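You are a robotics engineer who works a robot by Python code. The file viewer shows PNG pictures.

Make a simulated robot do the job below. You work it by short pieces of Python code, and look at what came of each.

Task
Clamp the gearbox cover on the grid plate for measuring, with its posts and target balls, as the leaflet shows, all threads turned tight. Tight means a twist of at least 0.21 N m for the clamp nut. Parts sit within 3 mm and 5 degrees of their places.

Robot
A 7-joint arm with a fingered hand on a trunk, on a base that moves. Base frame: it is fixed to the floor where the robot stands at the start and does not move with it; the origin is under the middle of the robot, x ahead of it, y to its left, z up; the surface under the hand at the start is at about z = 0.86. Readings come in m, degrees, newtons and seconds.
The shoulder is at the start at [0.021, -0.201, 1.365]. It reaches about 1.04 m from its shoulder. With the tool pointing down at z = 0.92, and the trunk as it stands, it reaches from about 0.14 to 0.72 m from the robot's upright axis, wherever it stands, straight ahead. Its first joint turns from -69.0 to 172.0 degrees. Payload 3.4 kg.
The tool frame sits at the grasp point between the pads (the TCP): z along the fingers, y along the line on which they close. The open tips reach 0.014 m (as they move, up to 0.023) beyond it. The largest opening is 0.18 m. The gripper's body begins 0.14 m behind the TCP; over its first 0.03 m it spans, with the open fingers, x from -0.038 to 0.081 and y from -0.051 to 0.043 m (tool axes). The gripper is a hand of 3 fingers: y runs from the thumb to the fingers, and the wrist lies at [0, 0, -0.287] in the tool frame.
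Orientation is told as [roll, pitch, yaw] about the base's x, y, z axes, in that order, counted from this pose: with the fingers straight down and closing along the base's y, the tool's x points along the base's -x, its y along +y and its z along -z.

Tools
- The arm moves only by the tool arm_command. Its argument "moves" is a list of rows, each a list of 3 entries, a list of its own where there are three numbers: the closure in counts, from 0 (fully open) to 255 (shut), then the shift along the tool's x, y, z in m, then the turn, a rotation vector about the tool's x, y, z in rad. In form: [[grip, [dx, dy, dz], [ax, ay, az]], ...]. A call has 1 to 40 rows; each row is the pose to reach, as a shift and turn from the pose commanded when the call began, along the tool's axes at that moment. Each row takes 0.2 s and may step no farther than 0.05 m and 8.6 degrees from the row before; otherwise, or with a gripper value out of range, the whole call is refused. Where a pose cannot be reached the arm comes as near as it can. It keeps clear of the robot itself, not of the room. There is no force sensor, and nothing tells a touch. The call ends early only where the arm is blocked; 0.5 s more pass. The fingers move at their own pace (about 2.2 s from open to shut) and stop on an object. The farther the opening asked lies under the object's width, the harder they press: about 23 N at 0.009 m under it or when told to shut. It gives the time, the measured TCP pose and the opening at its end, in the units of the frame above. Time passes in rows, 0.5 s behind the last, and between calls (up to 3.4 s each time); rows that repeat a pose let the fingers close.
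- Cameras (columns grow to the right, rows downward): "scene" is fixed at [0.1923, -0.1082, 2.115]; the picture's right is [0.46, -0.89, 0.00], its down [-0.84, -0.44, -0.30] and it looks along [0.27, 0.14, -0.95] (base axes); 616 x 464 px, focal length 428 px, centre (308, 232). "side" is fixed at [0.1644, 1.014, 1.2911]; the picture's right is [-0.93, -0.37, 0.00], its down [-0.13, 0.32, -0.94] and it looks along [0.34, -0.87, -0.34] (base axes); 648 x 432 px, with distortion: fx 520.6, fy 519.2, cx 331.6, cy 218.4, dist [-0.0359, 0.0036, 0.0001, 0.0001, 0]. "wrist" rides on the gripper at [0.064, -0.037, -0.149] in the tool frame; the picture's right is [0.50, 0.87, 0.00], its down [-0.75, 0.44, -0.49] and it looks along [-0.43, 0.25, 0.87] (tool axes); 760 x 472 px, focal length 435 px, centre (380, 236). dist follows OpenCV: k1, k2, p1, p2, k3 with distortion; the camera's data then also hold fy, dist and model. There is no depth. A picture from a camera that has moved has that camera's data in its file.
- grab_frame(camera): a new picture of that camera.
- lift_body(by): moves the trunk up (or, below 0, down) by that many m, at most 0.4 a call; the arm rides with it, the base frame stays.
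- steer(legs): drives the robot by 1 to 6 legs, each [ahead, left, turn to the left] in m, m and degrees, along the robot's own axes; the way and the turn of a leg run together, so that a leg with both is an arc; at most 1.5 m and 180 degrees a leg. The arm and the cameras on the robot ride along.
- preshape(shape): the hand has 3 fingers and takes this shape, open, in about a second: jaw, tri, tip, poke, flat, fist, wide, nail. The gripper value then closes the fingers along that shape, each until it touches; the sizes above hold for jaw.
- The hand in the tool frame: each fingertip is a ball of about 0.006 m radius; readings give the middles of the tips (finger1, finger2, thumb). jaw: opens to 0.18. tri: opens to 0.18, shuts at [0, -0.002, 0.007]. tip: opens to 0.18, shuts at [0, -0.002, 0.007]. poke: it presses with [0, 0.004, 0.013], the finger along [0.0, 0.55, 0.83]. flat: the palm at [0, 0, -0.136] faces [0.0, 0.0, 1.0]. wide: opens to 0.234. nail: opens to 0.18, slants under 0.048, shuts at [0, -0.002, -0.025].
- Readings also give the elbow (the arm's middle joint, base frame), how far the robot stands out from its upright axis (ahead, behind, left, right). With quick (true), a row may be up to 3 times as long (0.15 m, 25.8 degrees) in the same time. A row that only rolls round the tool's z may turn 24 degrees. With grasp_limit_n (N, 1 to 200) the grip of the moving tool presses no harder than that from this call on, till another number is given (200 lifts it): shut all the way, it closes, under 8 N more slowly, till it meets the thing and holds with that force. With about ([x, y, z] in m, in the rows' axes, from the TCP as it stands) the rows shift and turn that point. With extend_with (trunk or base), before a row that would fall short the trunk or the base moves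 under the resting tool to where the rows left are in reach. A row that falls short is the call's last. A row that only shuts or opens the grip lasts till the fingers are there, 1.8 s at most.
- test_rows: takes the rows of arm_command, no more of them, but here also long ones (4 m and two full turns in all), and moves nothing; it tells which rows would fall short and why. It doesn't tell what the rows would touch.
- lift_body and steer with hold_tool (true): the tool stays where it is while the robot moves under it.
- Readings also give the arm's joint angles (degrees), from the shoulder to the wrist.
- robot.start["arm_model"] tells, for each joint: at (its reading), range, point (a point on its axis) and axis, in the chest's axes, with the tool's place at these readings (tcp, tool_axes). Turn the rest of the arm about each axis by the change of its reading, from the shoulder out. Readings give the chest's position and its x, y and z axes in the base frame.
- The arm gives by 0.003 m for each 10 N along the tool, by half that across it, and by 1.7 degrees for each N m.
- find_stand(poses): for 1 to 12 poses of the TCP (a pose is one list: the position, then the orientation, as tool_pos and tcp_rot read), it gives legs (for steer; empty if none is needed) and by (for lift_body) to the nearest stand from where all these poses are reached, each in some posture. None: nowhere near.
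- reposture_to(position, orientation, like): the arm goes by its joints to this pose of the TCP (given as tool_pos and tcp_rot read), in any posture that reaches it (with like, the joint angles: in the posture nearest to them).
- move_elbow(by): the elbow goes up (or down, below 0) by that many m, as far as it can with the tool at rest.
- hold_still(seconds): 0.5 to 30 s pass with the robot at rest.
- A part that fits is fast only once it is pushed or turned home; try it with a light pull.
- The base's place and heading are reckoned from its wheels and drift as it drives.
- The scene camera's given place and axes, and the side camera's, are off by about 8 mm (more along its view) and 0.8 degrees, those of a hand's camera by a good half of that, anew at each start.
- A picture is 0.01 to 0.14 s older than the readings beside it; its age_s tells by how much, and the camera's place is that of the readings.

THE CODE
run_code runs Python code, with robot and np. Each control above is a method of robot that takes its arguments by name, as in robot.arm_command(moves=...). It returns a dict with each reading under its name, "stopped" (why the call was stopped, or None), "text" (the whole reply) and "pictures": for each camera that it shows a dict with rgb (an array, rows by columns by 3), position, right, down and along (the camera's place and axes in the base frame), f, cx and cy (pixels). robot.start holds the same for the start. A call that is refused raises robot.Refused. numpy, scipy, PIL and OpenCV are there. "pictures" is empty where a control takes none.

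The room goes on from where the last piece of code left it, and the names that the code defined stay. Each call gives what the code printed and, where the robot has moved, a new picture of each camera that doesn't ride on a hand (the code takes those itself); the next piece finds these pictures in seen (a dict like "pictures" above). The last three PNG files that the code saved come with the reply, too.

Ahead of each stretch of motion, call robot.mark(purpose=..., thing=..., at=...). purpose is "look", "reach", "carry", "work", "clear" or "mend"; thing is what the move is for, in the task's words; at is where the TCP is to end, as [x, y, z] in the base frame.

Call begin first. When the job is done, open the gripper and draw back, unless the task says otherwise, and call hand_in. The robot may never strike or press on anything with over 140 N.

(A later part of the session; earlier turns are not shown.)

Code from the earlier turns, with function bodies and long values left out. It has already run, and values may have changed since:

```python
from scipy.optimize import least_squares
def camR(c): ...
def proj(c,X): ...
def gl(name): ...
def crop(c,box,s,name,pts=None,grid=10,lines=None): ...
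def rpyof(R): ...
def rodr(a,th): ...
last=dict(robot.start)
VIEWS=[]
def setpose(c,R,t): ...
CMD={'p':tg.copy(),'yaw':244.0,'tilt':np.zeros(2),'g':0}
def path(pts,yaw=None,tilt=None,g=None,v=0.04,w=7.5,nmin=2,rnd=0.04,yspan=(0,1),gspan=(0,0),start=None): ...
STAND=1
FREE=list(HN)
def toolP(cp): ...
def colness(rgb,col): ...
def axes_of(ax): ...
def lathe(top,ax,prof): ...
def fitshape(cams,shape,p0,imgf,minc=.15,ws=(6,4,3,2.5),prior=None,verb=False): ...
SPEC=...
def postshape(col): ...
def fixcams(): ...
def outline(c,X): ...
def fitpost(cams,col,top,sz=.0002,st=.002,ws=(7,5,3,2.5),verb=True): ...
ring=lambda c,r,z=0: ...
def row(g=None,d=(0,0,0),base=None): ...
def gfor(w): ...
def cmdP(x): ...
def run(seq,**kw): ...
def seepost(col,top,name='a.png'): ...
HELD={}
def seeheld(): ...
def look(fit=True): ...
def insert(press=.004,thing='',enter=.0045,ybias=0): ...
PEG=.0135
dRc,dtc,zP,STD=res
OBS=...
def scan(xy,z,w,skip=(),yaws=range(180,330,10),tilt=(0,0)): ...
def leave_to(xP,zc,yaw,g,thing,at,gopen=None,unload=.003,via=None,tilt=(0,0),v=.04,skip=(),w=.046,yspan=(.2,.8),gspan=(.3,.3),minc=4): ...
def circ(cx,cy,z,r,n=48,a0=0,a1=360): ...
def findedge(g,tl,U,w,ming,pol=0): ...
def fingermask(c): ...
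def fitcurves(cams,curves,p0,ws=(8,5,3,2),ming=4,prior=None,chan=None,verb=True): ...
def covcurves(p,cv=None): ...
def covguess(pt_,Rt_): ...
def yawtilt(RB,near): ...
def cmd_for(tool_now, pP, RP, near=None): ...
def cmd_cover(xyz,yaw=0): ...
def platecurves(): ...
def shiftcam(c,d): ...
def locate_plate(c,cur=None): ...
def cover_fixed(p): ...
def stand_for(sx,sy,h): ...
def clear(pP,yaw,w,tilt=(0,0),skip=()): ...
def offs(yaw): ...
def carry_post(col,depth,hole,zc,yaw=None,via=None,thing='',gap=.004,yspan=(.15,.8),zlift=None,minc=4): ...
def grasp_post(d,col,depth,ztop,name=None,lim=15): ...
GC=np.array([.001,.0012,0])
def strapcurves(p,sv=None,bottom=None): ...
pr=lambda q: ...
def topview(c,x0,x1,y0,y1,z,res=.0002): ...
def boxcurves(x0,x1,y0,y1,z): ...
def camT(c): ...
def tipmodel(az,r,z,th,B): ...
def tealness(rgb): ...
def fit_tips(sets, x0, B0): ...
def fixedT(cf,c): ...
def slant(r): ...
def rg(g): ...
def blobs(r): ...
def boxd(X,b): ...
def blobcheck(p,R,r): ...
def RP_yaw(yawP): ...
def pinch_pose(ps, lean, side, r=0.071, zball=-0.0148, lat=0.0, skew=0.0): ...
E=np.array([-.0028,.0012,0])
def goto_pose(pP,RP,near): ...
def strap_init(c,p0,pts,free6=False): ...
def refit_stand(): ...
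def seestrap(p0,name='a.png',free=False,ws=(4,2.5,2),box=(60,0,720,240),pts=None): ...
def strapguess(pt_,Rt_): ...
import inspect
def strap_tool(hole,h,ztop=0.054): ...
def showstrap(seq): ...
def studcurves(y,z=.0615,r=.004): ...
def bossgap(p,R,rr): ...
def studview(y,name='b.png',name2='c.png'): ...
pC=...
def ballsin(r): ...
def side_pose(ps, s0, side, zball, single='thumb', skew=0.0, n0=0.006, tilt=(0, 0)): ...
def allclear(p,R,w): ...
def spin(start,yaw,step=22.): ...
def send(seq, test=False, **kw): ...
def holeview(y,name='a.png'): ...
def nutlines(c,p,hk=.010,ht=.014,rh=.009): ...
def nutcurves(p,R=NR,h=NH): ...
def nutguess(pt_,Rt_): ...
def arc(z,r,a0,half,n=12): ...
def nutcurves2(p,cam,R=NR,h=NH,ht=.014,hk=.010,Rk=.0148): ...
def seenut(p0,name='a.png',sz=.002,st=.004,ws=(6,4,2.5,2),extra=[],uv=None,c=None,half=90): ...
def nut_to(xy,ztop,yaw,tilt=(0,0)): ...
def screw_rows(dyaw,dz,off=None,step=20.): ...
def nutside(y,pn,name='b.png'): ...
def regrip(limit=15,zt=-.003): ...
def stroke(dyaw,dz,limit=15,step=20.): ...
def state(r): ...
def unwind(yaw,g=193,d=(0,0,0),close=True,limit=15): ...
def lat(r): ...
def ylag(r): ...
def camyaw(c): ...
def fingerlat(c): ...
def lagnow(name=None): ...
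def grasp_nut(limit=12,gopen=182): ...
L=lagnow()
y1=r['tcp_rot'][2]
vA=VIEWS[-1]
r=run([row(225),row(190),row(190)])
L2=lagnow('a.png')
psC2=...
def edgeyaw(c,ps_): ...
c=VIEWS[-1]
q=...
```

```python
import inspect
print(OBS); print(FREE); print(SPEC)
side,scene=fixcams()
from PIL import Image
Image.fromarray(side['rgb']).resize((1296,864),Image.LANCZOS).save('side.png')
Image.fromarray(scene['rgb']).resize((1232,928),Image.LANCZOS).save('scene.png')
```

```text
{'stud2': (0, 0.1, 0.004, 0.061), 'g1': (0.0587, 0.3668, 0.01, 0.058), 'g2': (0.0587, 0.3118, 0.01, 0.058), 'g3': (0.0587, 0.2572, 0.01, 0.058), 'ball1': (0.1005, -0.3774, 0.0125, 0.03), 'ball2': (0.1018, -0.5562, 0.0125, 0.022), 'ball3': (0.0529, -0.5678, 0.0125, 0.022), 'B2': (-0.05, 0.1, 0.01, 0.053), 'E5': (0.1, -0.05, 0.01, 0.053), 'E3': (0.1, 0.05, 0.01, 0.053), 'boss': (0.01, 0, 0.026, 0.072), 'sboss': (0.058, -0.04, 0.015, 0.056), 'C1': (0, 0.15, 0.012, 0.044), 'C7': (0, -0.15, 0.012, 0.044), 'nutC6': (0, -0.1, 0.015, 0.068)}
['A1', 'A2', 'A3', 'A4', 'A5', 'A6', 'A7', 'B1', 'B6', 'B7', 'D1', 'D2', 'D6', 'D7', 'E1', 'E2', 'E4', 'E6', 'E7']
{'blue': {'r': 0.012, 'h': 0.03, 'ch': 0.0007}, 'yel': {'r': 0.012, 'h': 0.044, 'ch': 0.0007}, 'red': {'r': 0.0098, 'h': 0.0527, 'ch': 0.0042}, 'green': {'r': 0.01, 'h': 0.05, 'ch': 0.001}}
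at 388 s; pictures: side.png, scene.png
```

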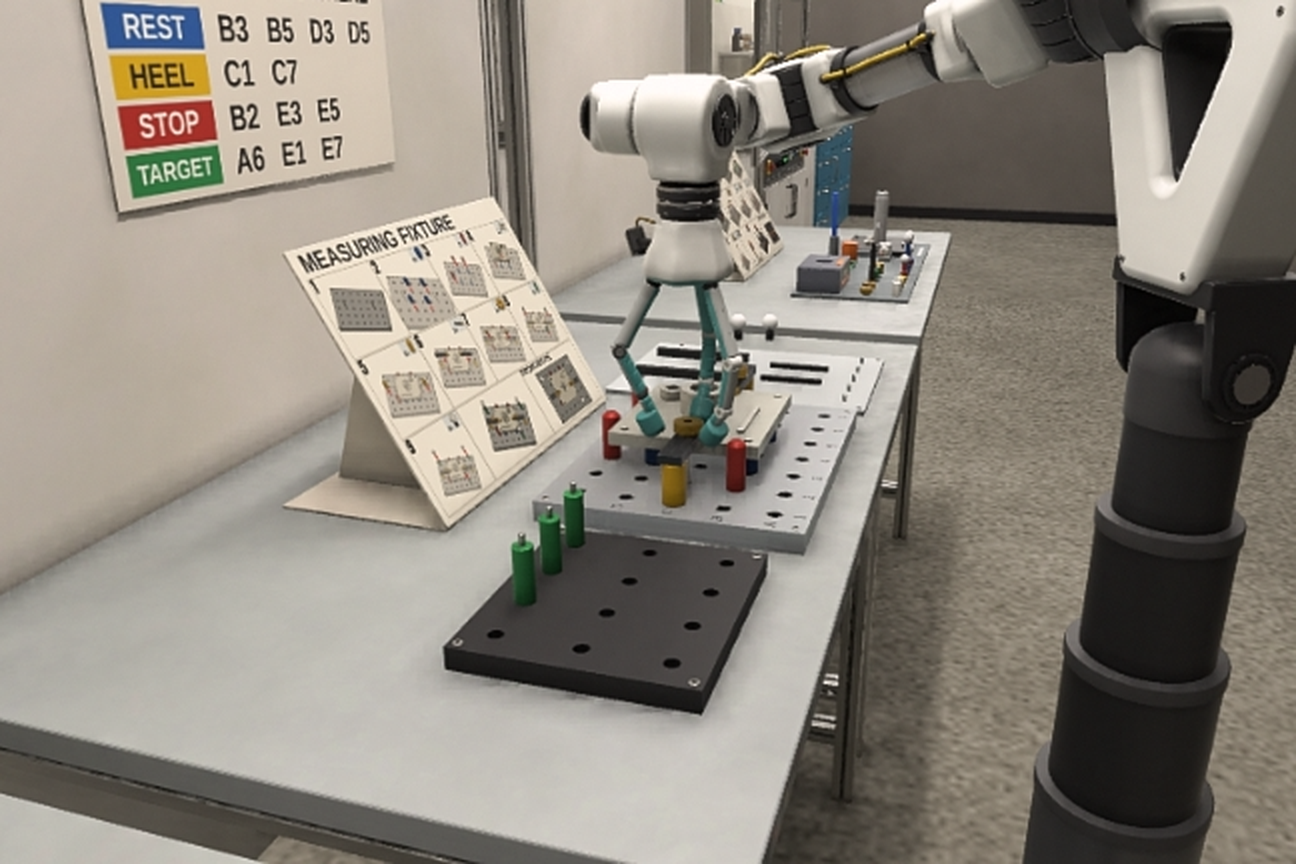

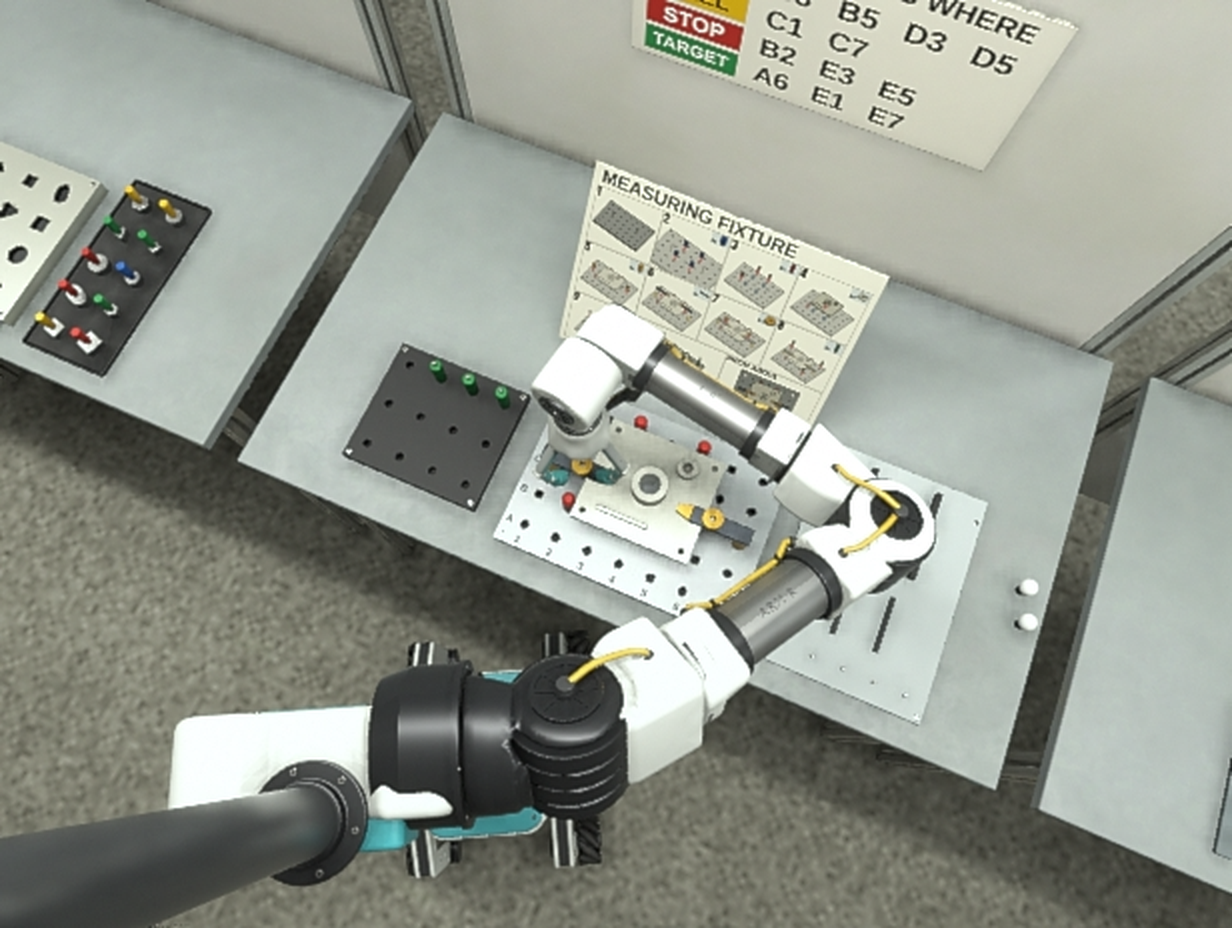

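```python
print(CMD,GC,E)
c=look(); Image.fromarray(c['rgb']).resize((1520,944),Image.LANCZOS).save('w.png')
```

```text
{'p': array([0.49654093, 0.10457409, 0.95166332]), 'yaw': 120.5, 'tilt': array([0., 0.]), 'g': 190} [0.001  0.0012 0.    ] [-0.0028  0.0012  0.    ]
no holes
at 388 s; pictures: w.png
```

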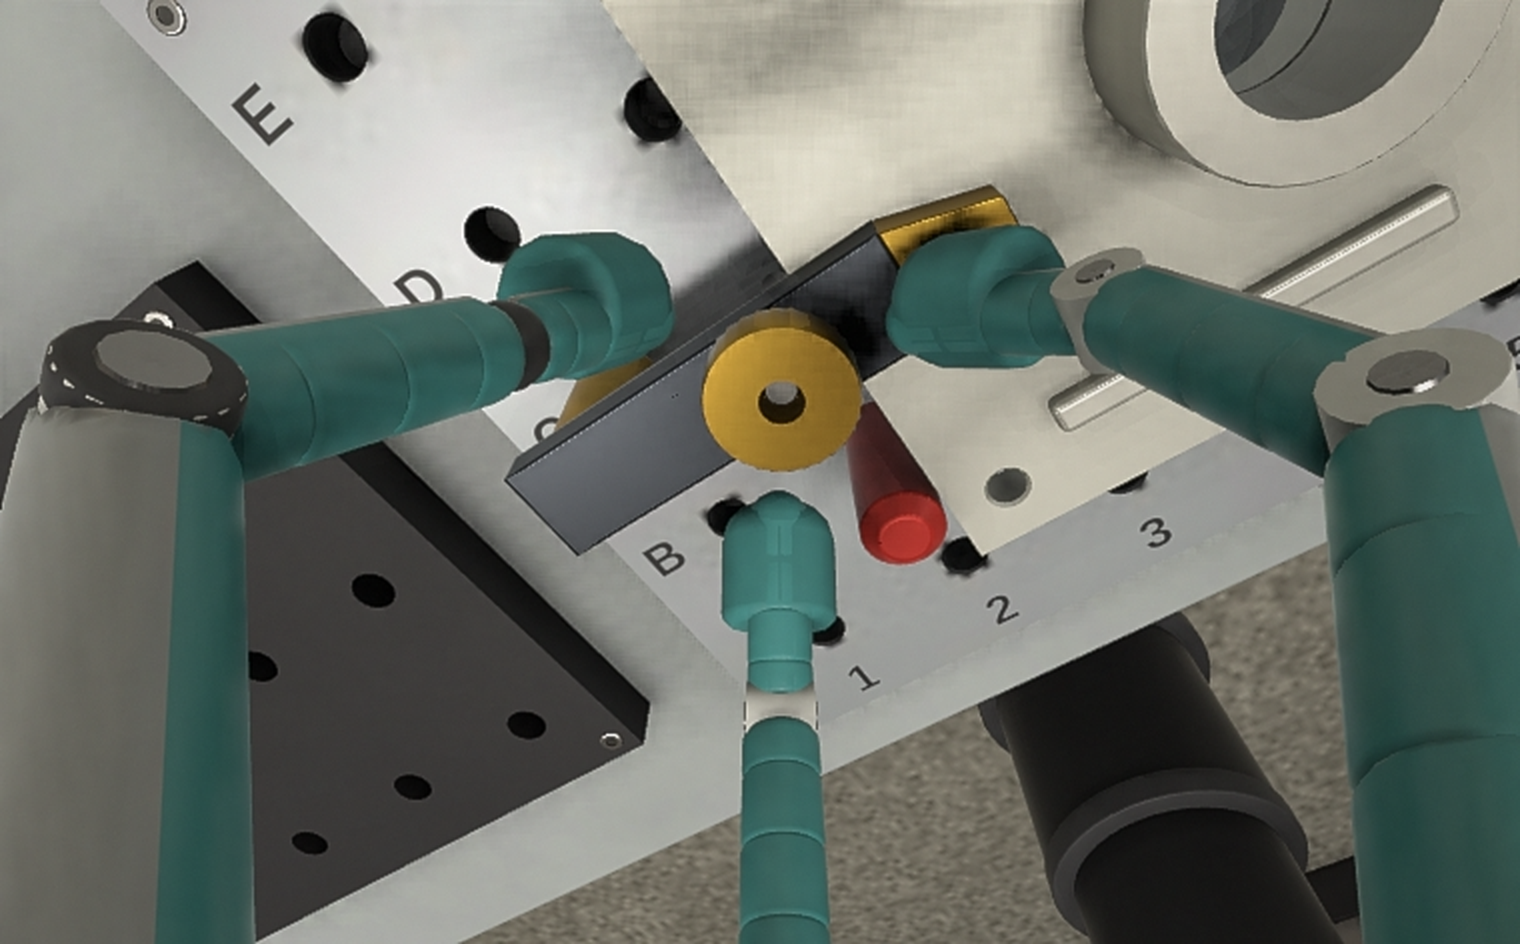

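```python
OBS.pop('stud2',None); OBS['nutC2']=(0,.1,.015,.068)
for k,y in enumerate(np.arange(.06,.165,.02)):
    OBS['sC2_%d'%k]=(0,y,.014,.054); OBS['sC6_%d'%k]=(0,-y,.014,.054)
print(HELD)
ys=range(60,300,15)
for n in ['g3','g2','g1']:
    print(n); scan(OBS[n][:2],.036,.046,skip=(n,)+(('g3',) if n!='g3' else ())+(('g2',) if n=='g1' else ()),yaws=ys)
for h in ['E1','A6','E7']:
    print(h); scan(gl(h)[:2],.036,.046,yaws=ys)
def reach(xP,yaw,z=.04):
    return send(path([cmdP([0,.1,.14]),cmdP([xP[0],xP[1],.14]),cmdP([xP[0],xP[1],z])],yaw=yaw,v=.045)[:40],test=True)
for n,xy in [('g3',OBS['g3']),('g1',OBS['g1']),('E1',gl('E1')),('A6',gl('A6')),('E7',gl('E7'))]:
    for y in (120,180,240): print(n,y,reach(xy,y)[:150])
side,scene=fixcams()
u=proj(side,np.array([.0587,.3118,.03]))[0].astype(int); crop(side,(u[0]-45,u[1]-45,u[0]+45,u[1]+45),10,'a.png',lines=[outline(side,postshape('green')(np.r_[OBS[n][:2],.047,0,0])) for n in ['g1','g2','g3']])
```

```text
{'col': 'yel', 'depth': np.float64(0.012623357135425657), 'hole': 'C7', 'off': array([-0.0023    , -0.00018459, -0.00323338]), 'top': array([ 0.00142036, -0.15052713,  0.06071771]), 'ax': array([-0.01978901, -0.01237761,  0.99972756])}
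g3
60:g2 -9 75:g2 -7 90:g2 2 105:g2 13 120:g2 23 135:g2 20 150:g2 9 165:g2 -1 180:g2 -9 195:g2 -7 210:g2 2 225:g2 13 240:g2 23 255:g2 20 270:g2 9 285:g2 -1
g2
60:g1 -8 75:g1 -7 90:g1 2 105:g1 13 120:g1 23 135:g1 20 150:g1 9 165:g1 -1 180:g1 -8 195:g1 -7 210:g1 2 225:g1 13 240:g1 23 255:g1 20 270:g1 9 285:g1 -1
g1
60:leaf 158 75:sC2_5 150 90:sC2_5 142 105:sC2_5 138 120:sC2_5 139 135:sC2_5 145 150:sC2_5 155 165:leaf 158 180:leaf 158 195:sC2_5 150 210:sC2_5 142 225:sC2_5 138 240:sC2_5 139 255:sC2_5 145 270:sC2_5 155 285:leaf 158
E1
60:cover 30 75:cover 21 90:cover 14 105:cover 8 120:cover 7 135:cover 13 150:cover 23 165:sC2_4 27 180:cover 30 195:cover 21 210:cover 14 225:cover 8 240:cover 7 255:cover 13 270:cover 23 285:sC2_4 27
A6
60:cover 14 75:cover 10 90:cover 1 105:cover -10 120:cover -12 135:cover -12 150:cover -6 165:cover 3 180:cover 14 195:cover 10 210:cover 1 225:cover -10 240:cover -12 255:cover -12 270:cover -6 285:cover 3
E7
60:cover 11 75:cover 7 90:cover 10 105:cover 16 120:cover 24 135:sC6_4 30 150:sC6_4 26 165:cover 20 180:cover 11 195:cover 7 210:cover 10 225:cover 16 240:cover 24 255:sC6_4 30 270:sC6_4 26 285:cover 20
g3 120 every row is in reach
g3 180 every row is in reach
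g3 240 every row is in reach
g1 120 every row is in reach
g1 180 every row is in reach
g1 240 every row is in reach
E1 120 every row is in reach
E1 180 every row is in reach
E1 240 every row is in reach
A6 120 every row is in reach
A6 180 every row is in reach
A6 240 every row is in reach
E7 120 every row is in reach
E7 180 every row is in reach
E7 240 every row is in reach
at 388 s; pictures: scene, side, a.png
```

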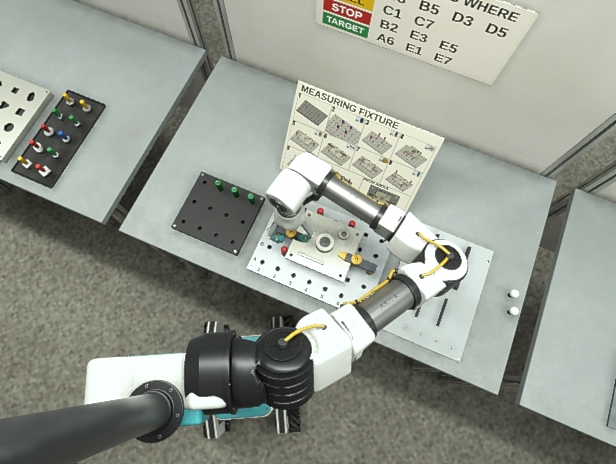

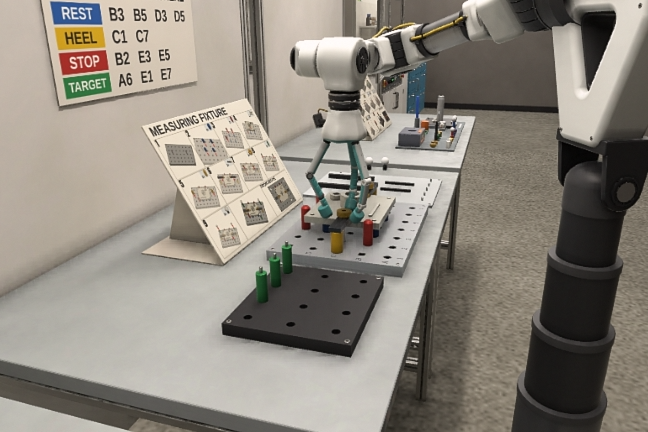

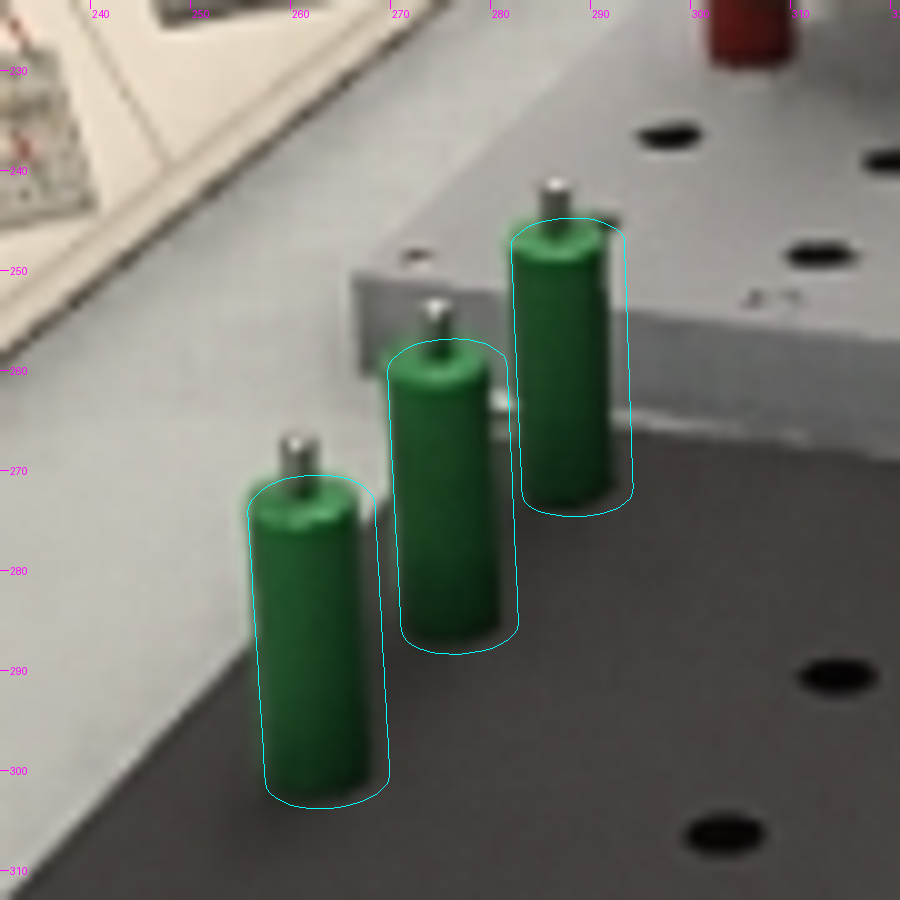

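```python
SPEC['green'].update(r=.009,h=.050,ch=.0007)
g3=np.array([.0587,.2572,.047])
yaw=135
r=leave_to(np.r_[g3[:2],.060]+offs(yaw),.108,yaw,190,('clamp nut','green target post'),g3-[0,0,.012],unload=0,skip=('nutC2','g3')+tuple('sC2_%d'%k for k in range(6)))
d=seepost('green',g3)
```

```text
clearance ('B2', 9.1, 0) 8
{'stopped': None, 'time': 388.7, 'tool_pos': [0.5016, 0.1042, 0.9512], 'tcp_rot': [-0.2, 0.1, 120.7], 'grip_width': 0.0459} q [53.5, 61.3, -63.6, 118.2, -108.4, 92.2, 54.0]
{'stopped': None, 'time': 390.8, 'tool_pos': [0.5464, 0.268, 0.9487], 'tcp_rot': [-0.1, 0.0, 135.2], 'grip_width': 0.0459} q [62.9, 36.9, -68.1, 93.6, -111.7, 95.6, 38.3]
holes 3 rms 0.012 tool shift mm [1.1 0.4 1.1]
edge pts [119] med res 0.1
top [ 59.71 258.57  47.  ] lean deg [-0.31 -0.08] peg [ 60.04 258.66 -15.  ] dr -0.02
tool [ 59.5 259.5  61.6] post top - tool [  0.49   0.56 -14.58]
at 391 s; pictures: scene, side, a.png
```

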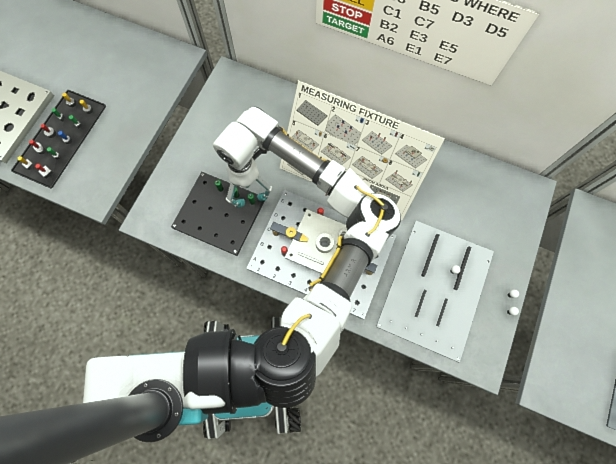

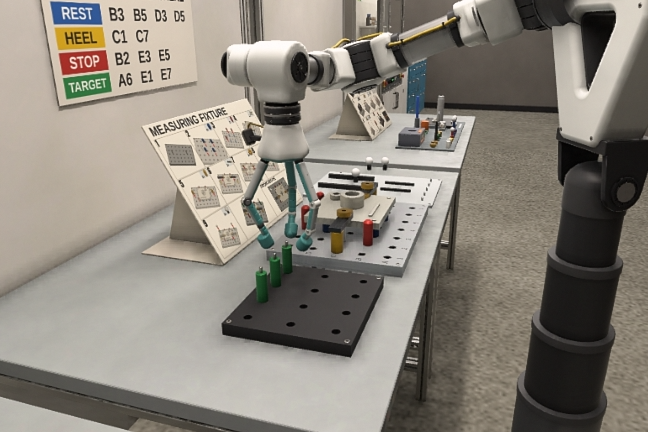

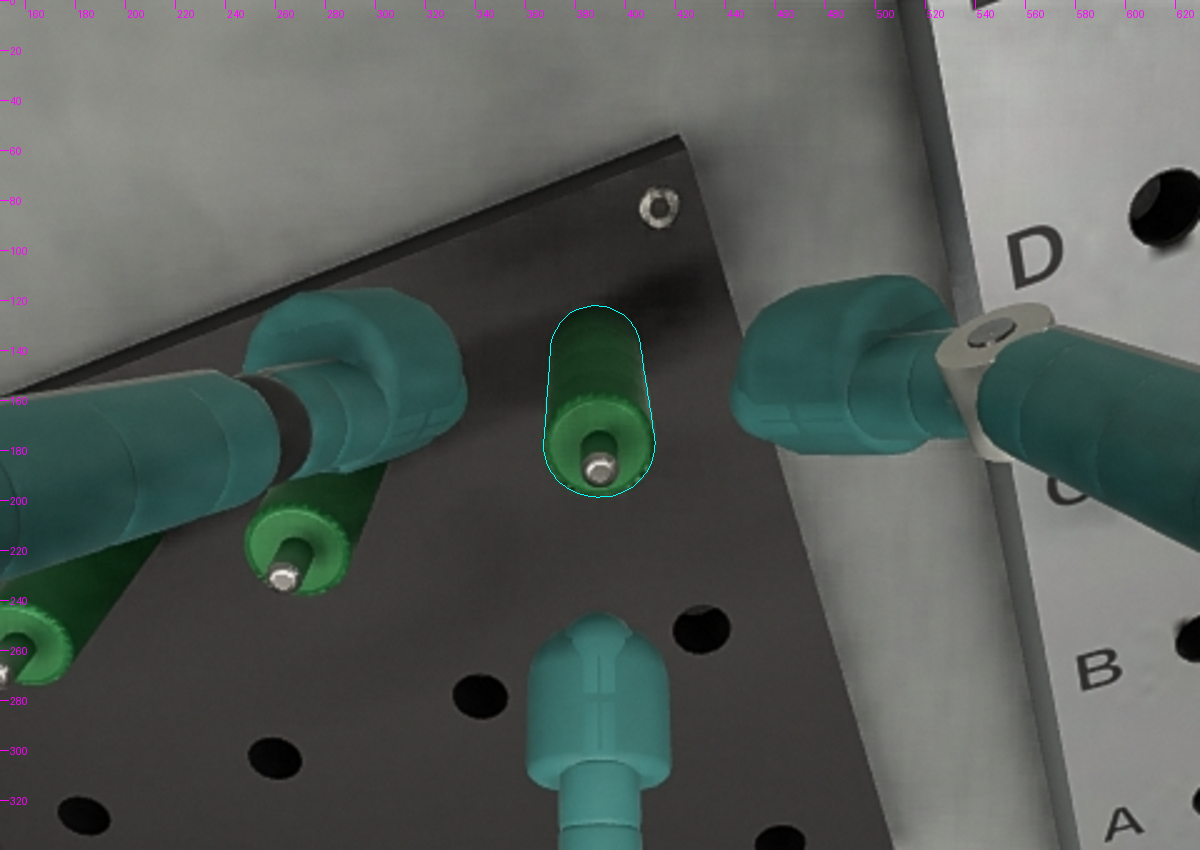

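```python
cP=VIEWS[-1]['P']; top=np.array([.05971,.25857,.047])
L=[proj(cP,ring(top+[0,0,z],r_)) for z,r_ in((0,.003),(.009,.003),(.010,.002))]
crop(cP,(360,150,420,210),14,'c.png',lines=L)
depth=grasp_post(d,'green',.012,.047,'g3',lim=15); print(depth)
off=carry_post('green',depth,'E1',.075,yaw=155,thing='green target post',zlift=.075)
```

```text
{'stopped': None, 'time': 393.7, 'tool_pos': [0.5448, 0.2686, 0.9228], 'tcp_rot': [-0.2, 0.0, 135.1], 'grip_width': 0.0109} q [61.1, 36.5, -69.0, 92.0, -113.4, 93.1, 37.6]
no holes
0.013041697862025256
edge pts [28] med res 0.09
top [ 59.92 258.5   47.35] lean deg [3.82 3.24] peg [ 55.78 254.99 -14.41] dr 0.74
depth 13.0 peg in tool [ 0.9  5.7 50.2]
clearance ('g2', 16.0, 0)
{'stopped': None, 'time': 395.5, 'tool_pos': [0.5989, 0.1697, 0.9453], 'tcp_rot': [-0.1, 0.4, 155.0], 'grip_width': 0.0114} q [61.9, 50.7, -67.9, 96.1, -108.2, 91.3, 8.9]
holes 2 rms 0.003 tool shift mm [ 0.8 -0.1  0.5]
edge pts [27] med res 0.06
top [103.58 158.24  70.64] lean deg [-0.28  4.77] peg [103.88 153.08   8.86] dr -0.08
tool [104.4 158.1  57.6] top in tool [ -0.71   0.29 -13.05] hole-peg [-3.88 -2.96 -7.37]
at 395 s; pictures: scene, side, c.png, a.png
```

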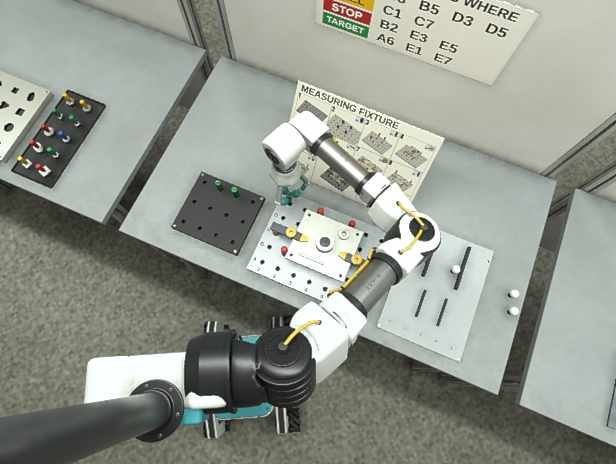

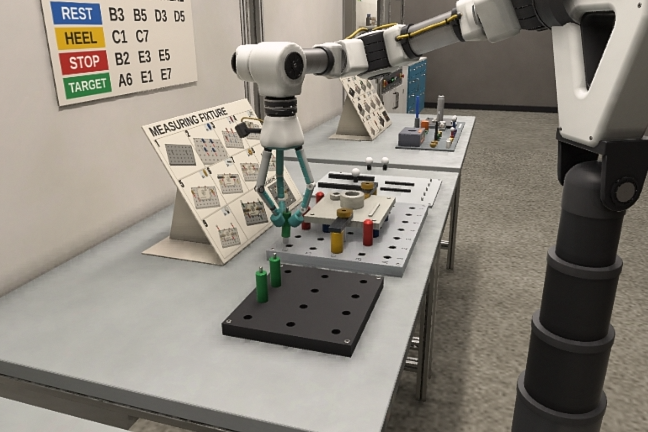

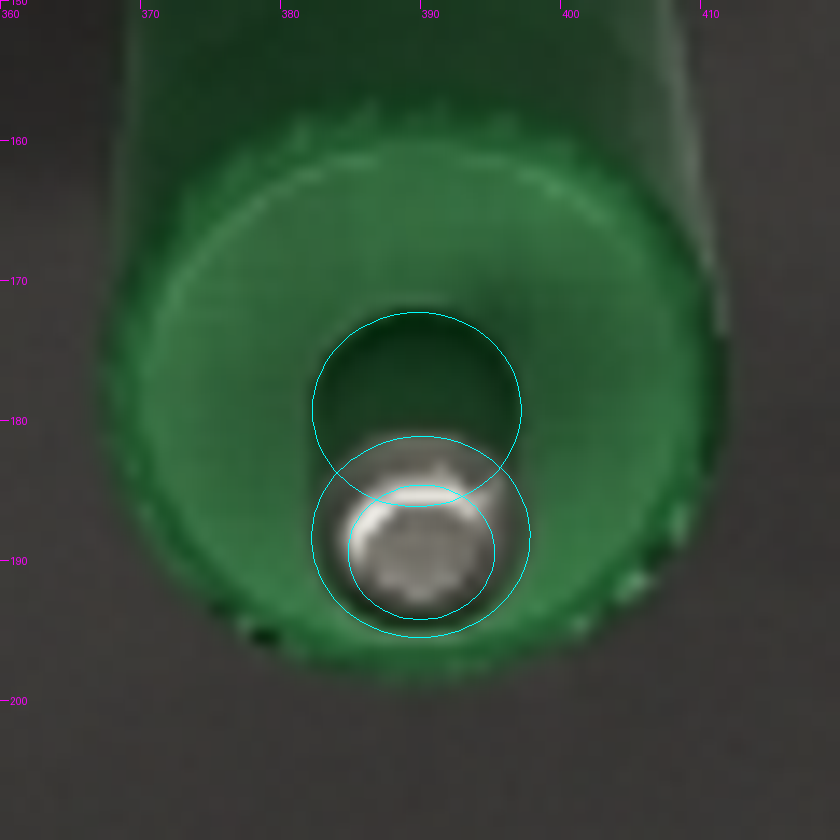

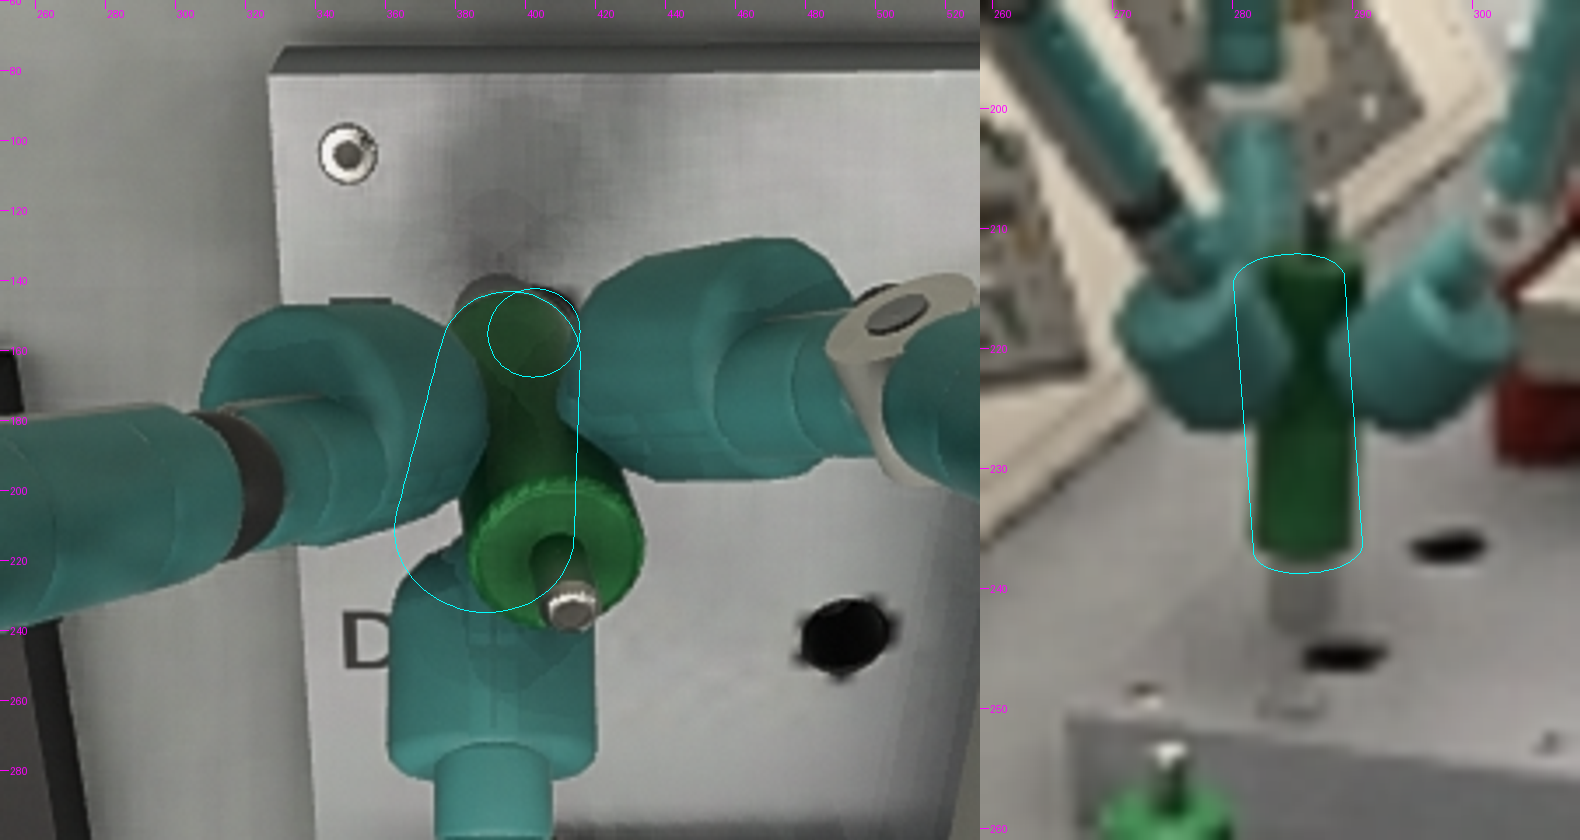

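```python
c=look(); cP=c['P']; pt_,Rt_=toolP(cP); D,S=fixcams()
print(c['h'].keys(), pt_, state(last) if False else '')
print({k:last[k] for k in last if 'finger' in k or 'thumb' in k or 'tip' in k})
def gshape(p,part='body'):
    ax=[p[3]*20,p[4]*20,1]
    prof={'body':[(0,.0083),(.0007,.009),(.05,.009)],'pin':[(-.010,.0016),(-.0085,.003),(0,.003)],'peg':[(.05,.006),(.0615,.006),(.0635,.005)]}[part]
    return lathe(p[:3],ax,prof)
def gcurves(p):
    ax=np.array([p[3]*20,p[4]*20,1]); a,b,z=axes_of(ax); t=np.linspace(0,2*np.pi,40); rg=np.outer(np.cos(t),a)+np.outer(np.sin(t),b)
    return [p[:3]-z*d+rg*r_ for d,r_ in((0,.0083),(0,.003),(-.010,.0016),(.05,.009))]
def ptsres(q):
    p=q*1e-3; ax=np.array([p[3]*20,p[4]*20,1]); ax/=np.linalg.norm(ax)
    return np.r_[proj(cP,p[:3])[0]-[406.5,219.0],proj(cP,p[:3]+ax*.010)[0]-[413.0,233.8],(proj(cP,p[:3]-ax*.05)[0]-[392,160.5])*.3,
       proj(D,p[:3]+ax*.010)[0]-[287.3,207.8],proj(D,p[:3]-ax*.05)[0]-[285.4,236.2],proj(D,p[:3]-ax*.0635)[0]-[285.8,243]]
r_=least_squares(ptsres,[101,153,71,0,0]); pG=r_.x*1e-3; print(r_.x.round(2),r_.fun.round(1),np.degrees(pG[3:5]*20))
a=crop(cP,(330,120,470,260),6,None,lines=[proj(cP,X) for X in gcurves(pG)]+[outline(cP,gshape(pG)),proj(cP,ring(gl('E1'),.0065))],grid=20)
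u=proj(D,pG[:3])[0].astype(int)
b=crop(D,(u[0]-25,u[1]-22,u[0]+25,u[1]+48),12,None,lines=[outline(D,gshape(pG,k)) for k in('body','pin','peg')]+[proj(D,ring(gl('E1'),.0065))])
im=Image.new('RGB',(a.width+b.width,max(a.height,b.height))); im.paste(a,(0,0)); im.paste(b,(a.width,0)); im.save('a.png')
Image.fromarray(c['rgb']).resize((1520,944),Image.LANCZOS).save('w.png')
crop(VIEWS[-3]['P'],(250,60,530,300),3.5,'b.png')
```

```text
holes 2 rms 0.003 tool shift mm [ 0.8 -0.1  0.5]
dict_keys(['D2', 'E4']) [0.10443485 0.15810455 0.05759495] 
{'fingertips': [[0.0126, 0.0086, 0.0075], [-0.0106, 0.0074, 0.0066], [-0.0003, -0.0066, 0.0058]]}
[101.97 151.48  71.48  -2.54  -5.01] [ 1.1 -0.3 -0.8  0.2 -0.5  0.5 -0.3 -0.3  0.2  0.5 -0.6  0.1] [-2.91605901 -5.74406748]
at 395 s; pictures: a.png, w.png, b.png
```

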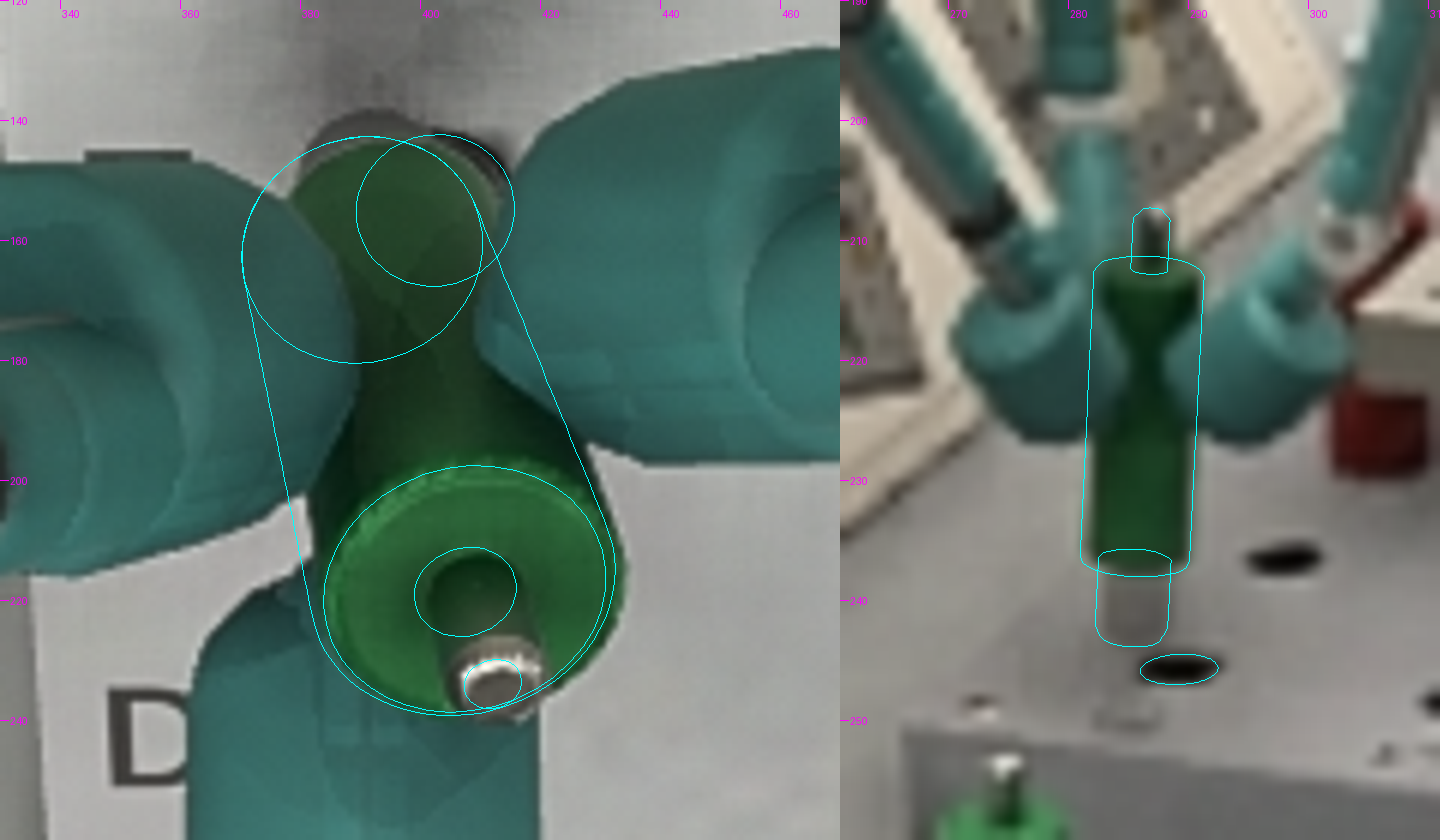

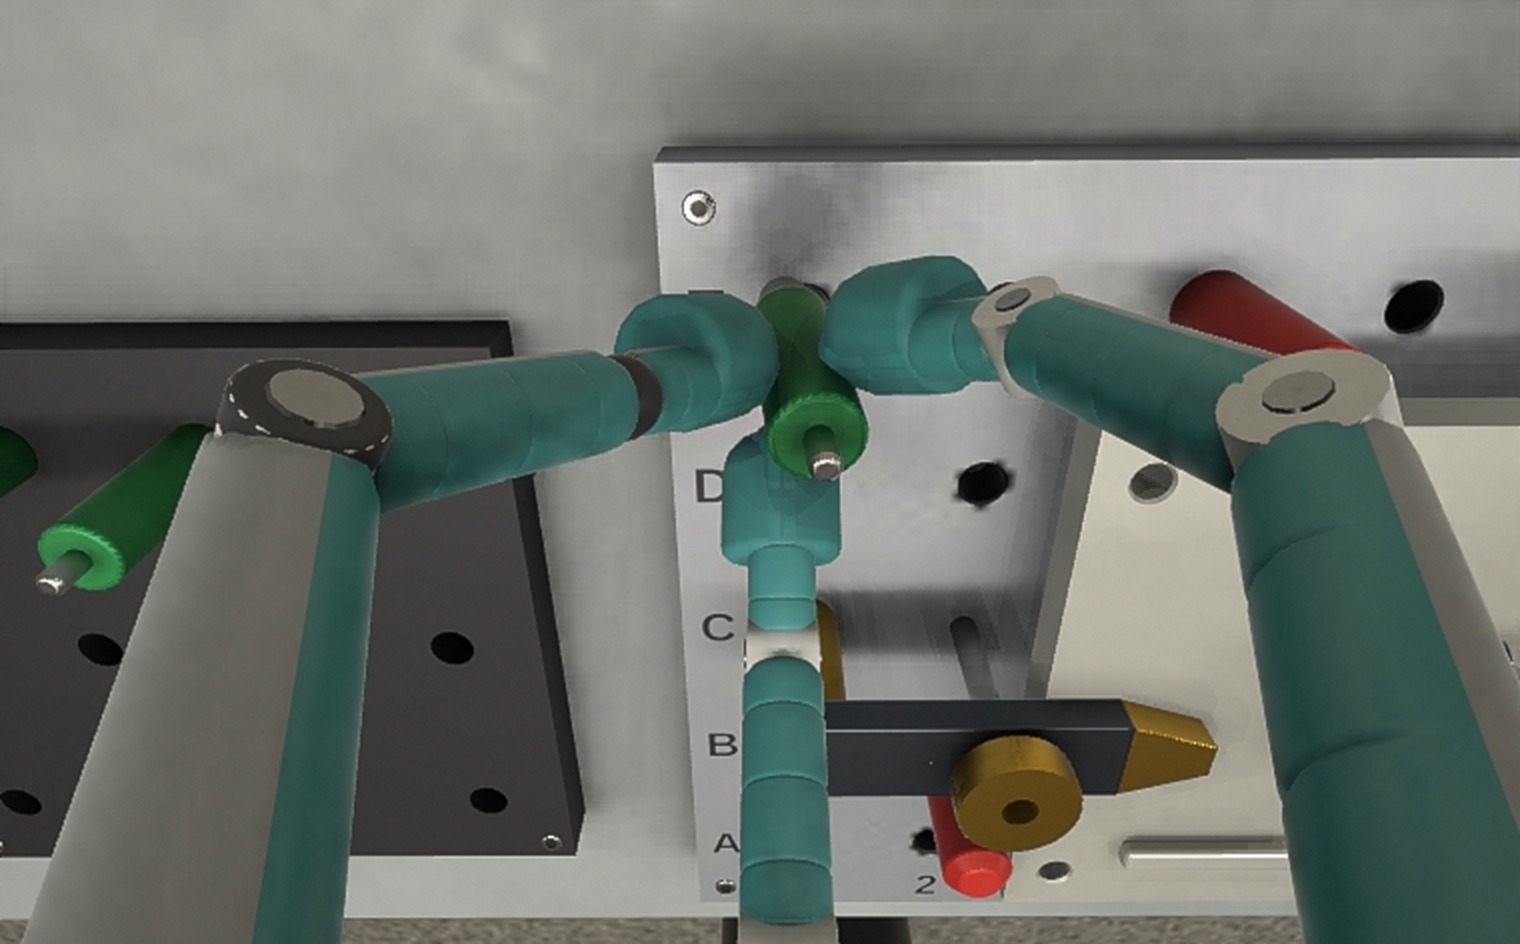

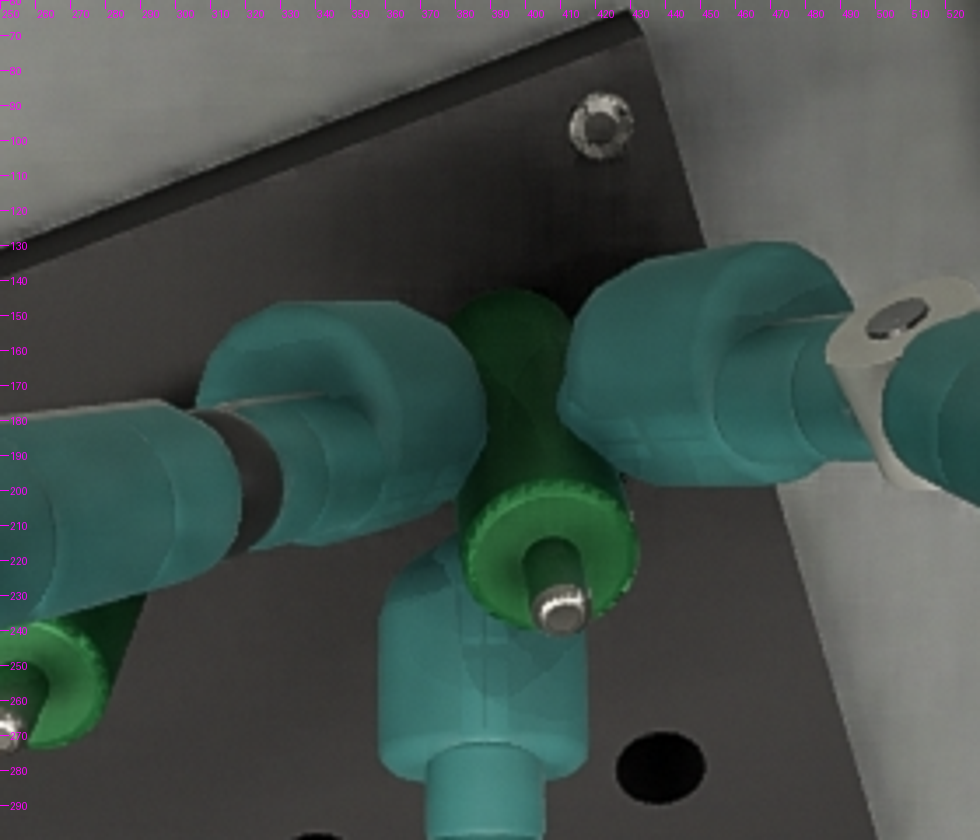

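```python
def fitgreen(cams,p0,sz=.0006,ws=(4,3,2.5)):
    pr=lambda q:np.r_[(q[2]-p0[2])/sz]*.5
    p=fitshape(cams,gshape,np.array(p0[:5]),lambda a:colness(a,'green'),minc=.12,ws=ws,prior=pr,verb=True)
    ax=np.array([p[3]*20,p[4]*20,1]); ax/=np.linalg.norm(ax); peg=p[:3]-ax*.0635
    print('top',(p[:3]*1e3).round(2),'lean',np.degrees(ax[:2]).round(2),'peg',(peg*1e3).round(2)); return p,ax,peg
def showgreen(cP,D,p,hole,name='a.png'):
    u=proj(cP,p[:3])[0].astype(int)
    a=crop(cP,(u[0]-75,u[1]-100,u[0]+65,u[1]+40),6,None,lines=[proj(cP,X)+.5 for X in gcurves(p)[:3]]+[outline(cP,gshape(p))+.5,outline(cP,gshape(p,'peg'))+.5]+([proj(cP,ring(gl(hole),.0065))+.5] if hole else []),grid=20)
    u=proj(D,p[:3])[0].astype(int)
    b=crop(D,(u[0]-25,u[1]-22,u[0]+25,u[1]+48),12,None,lines=[outline(D,gshape(p,k)) for k in('body','pin','peg')]+([proj(D,ring(gl(hole),.0065))] if hole else []))
    im=Image.new('RGB',(a.width+b.width,max(a.height,b.height))); im.paste(a,(0,0)); im.paste(b,(a.width,0)); im.save(name)
for z in (.0705,.0715):
    p0=pG.copy(); p0[2]=z; p,ax,peg=fitgreen([cP],p0,sz=.0001)
p,ax,peg=fitgreen([cP],pG,sz=.001)
showgreen(cP,D,p,'E1')
```

```text
edge pts [42] med res 0.13
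top [101.13 150.98  70.49] lean [-3.  -4.4] peg [104.45 155.85   7.26]
edge pts [42] med res 0.14
top [101.69 151.12  71.49] lean [-2.64 -4.36] peg [104.62 155.96   8.24]
edge pts [46] med res 0.17
top [ 96.58 149.89  62.71] lean [-5.6  -5.54] peg [102.78 156.03  -0.19]
at 395 s; pictures: a.png
```

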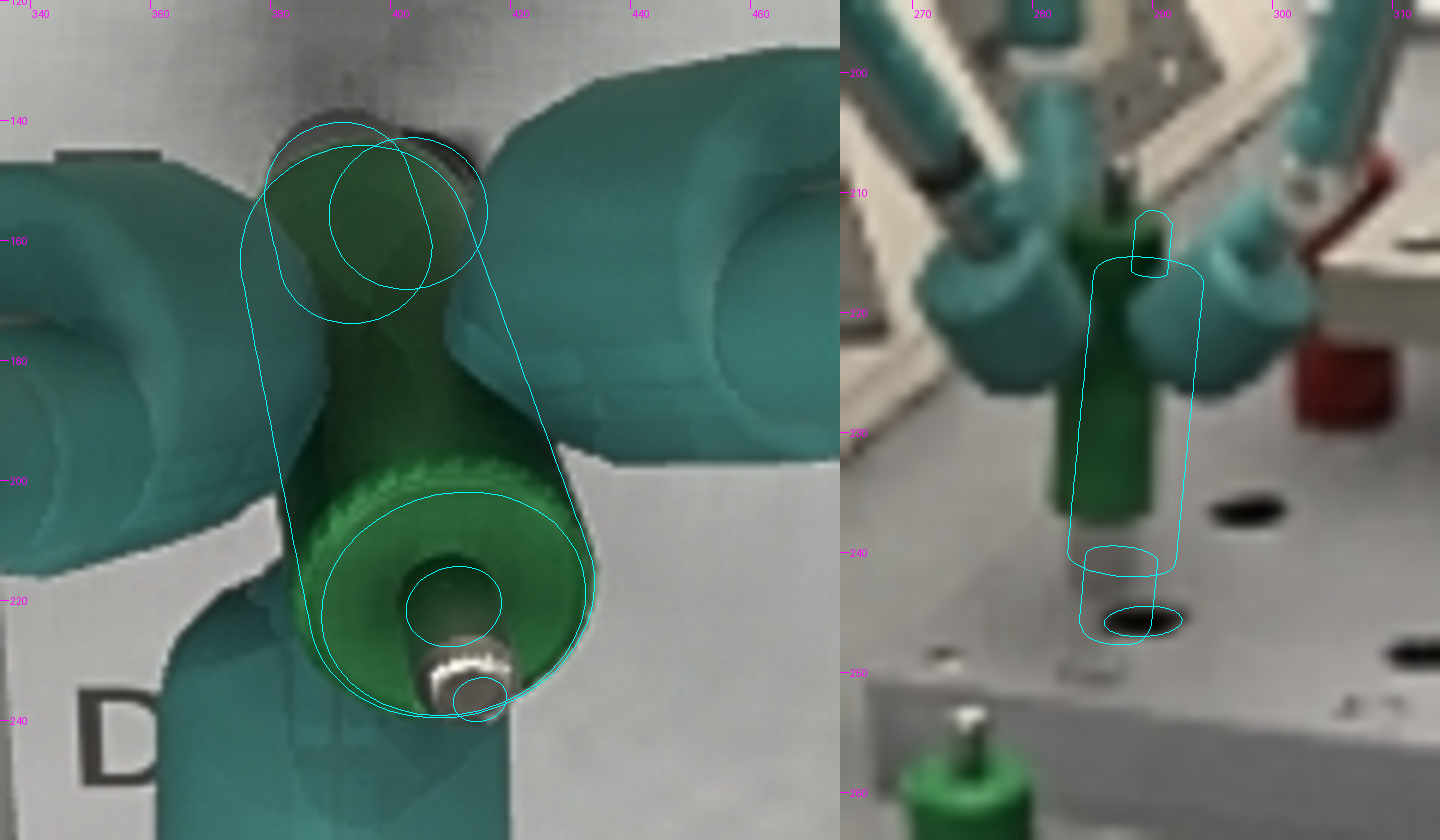

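```python
def gcv(p,cam):
    ax=np.array([p[3]*20,p[4]*20,1]); a,b,z=axes_of(ax)
    v=p[:3]-cam['position']; v-=z*(v@z); v/=np.linalg.norm(v); w=np.cross(z,v)   # v: away from the camera
    def arc_(d,r_,a0,a1,n): t=np.radians(np.linspace(a0,a1,n)); return p[:3]-z*d+r_*(np.outer(np.cos(t),v)+np.outer(np.sin(t),w))
    return [arc_(.0004,.009,-80,80,25),arc_(0,.003,110,250,9),arc_(.05,.009,135,225,13),arc_(.0625,.006,125,235,11),
            np.array([p[:3]-z*d+w*.009 for d in np.linspace(.001,.006,5)]),np.array([p[:3]-z*d-w*.009 for d in np.linspace(.001,.006,5)])]
p0=pG.copy(); p0[2]=.0715; p,ax,peg=fitgreen([cP],p0,sz=.00005)
showgreen(cP,D,p,'E1')
p2=fitcurves([cP],lambda q,i:gcv(q,cP),p,ws=(2.5,2),ming=2,prior=lambda q:np.r_[(q[2]-.0715)/.0001])
ax2=np.array([p2[3]*20,p2[4]*20,1]); ax2/=np.linalg.norm(ax2); print(p2*1e3,np.degrees(ax2[:2]),(p2[:3]-ax2*.0635)*1e3)
showgreen(cP,D,p2,'E1','b.png')
```

```text
edge pts [42] med res 0.14
top [101.7  151.12  71.5 ] lean [-2.64 -4.36] peg [104.62 155.96   8.25]
pts [np.int64(44)] med 0.4
[101.65193066 150.96757817  71.49674826  -2.44789884  -3.84241767] [-2.79351277 -4.38492093] [104.74793638 155.8273162    8.25872414]
at 395 s; pictures: a.png, b.png
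```

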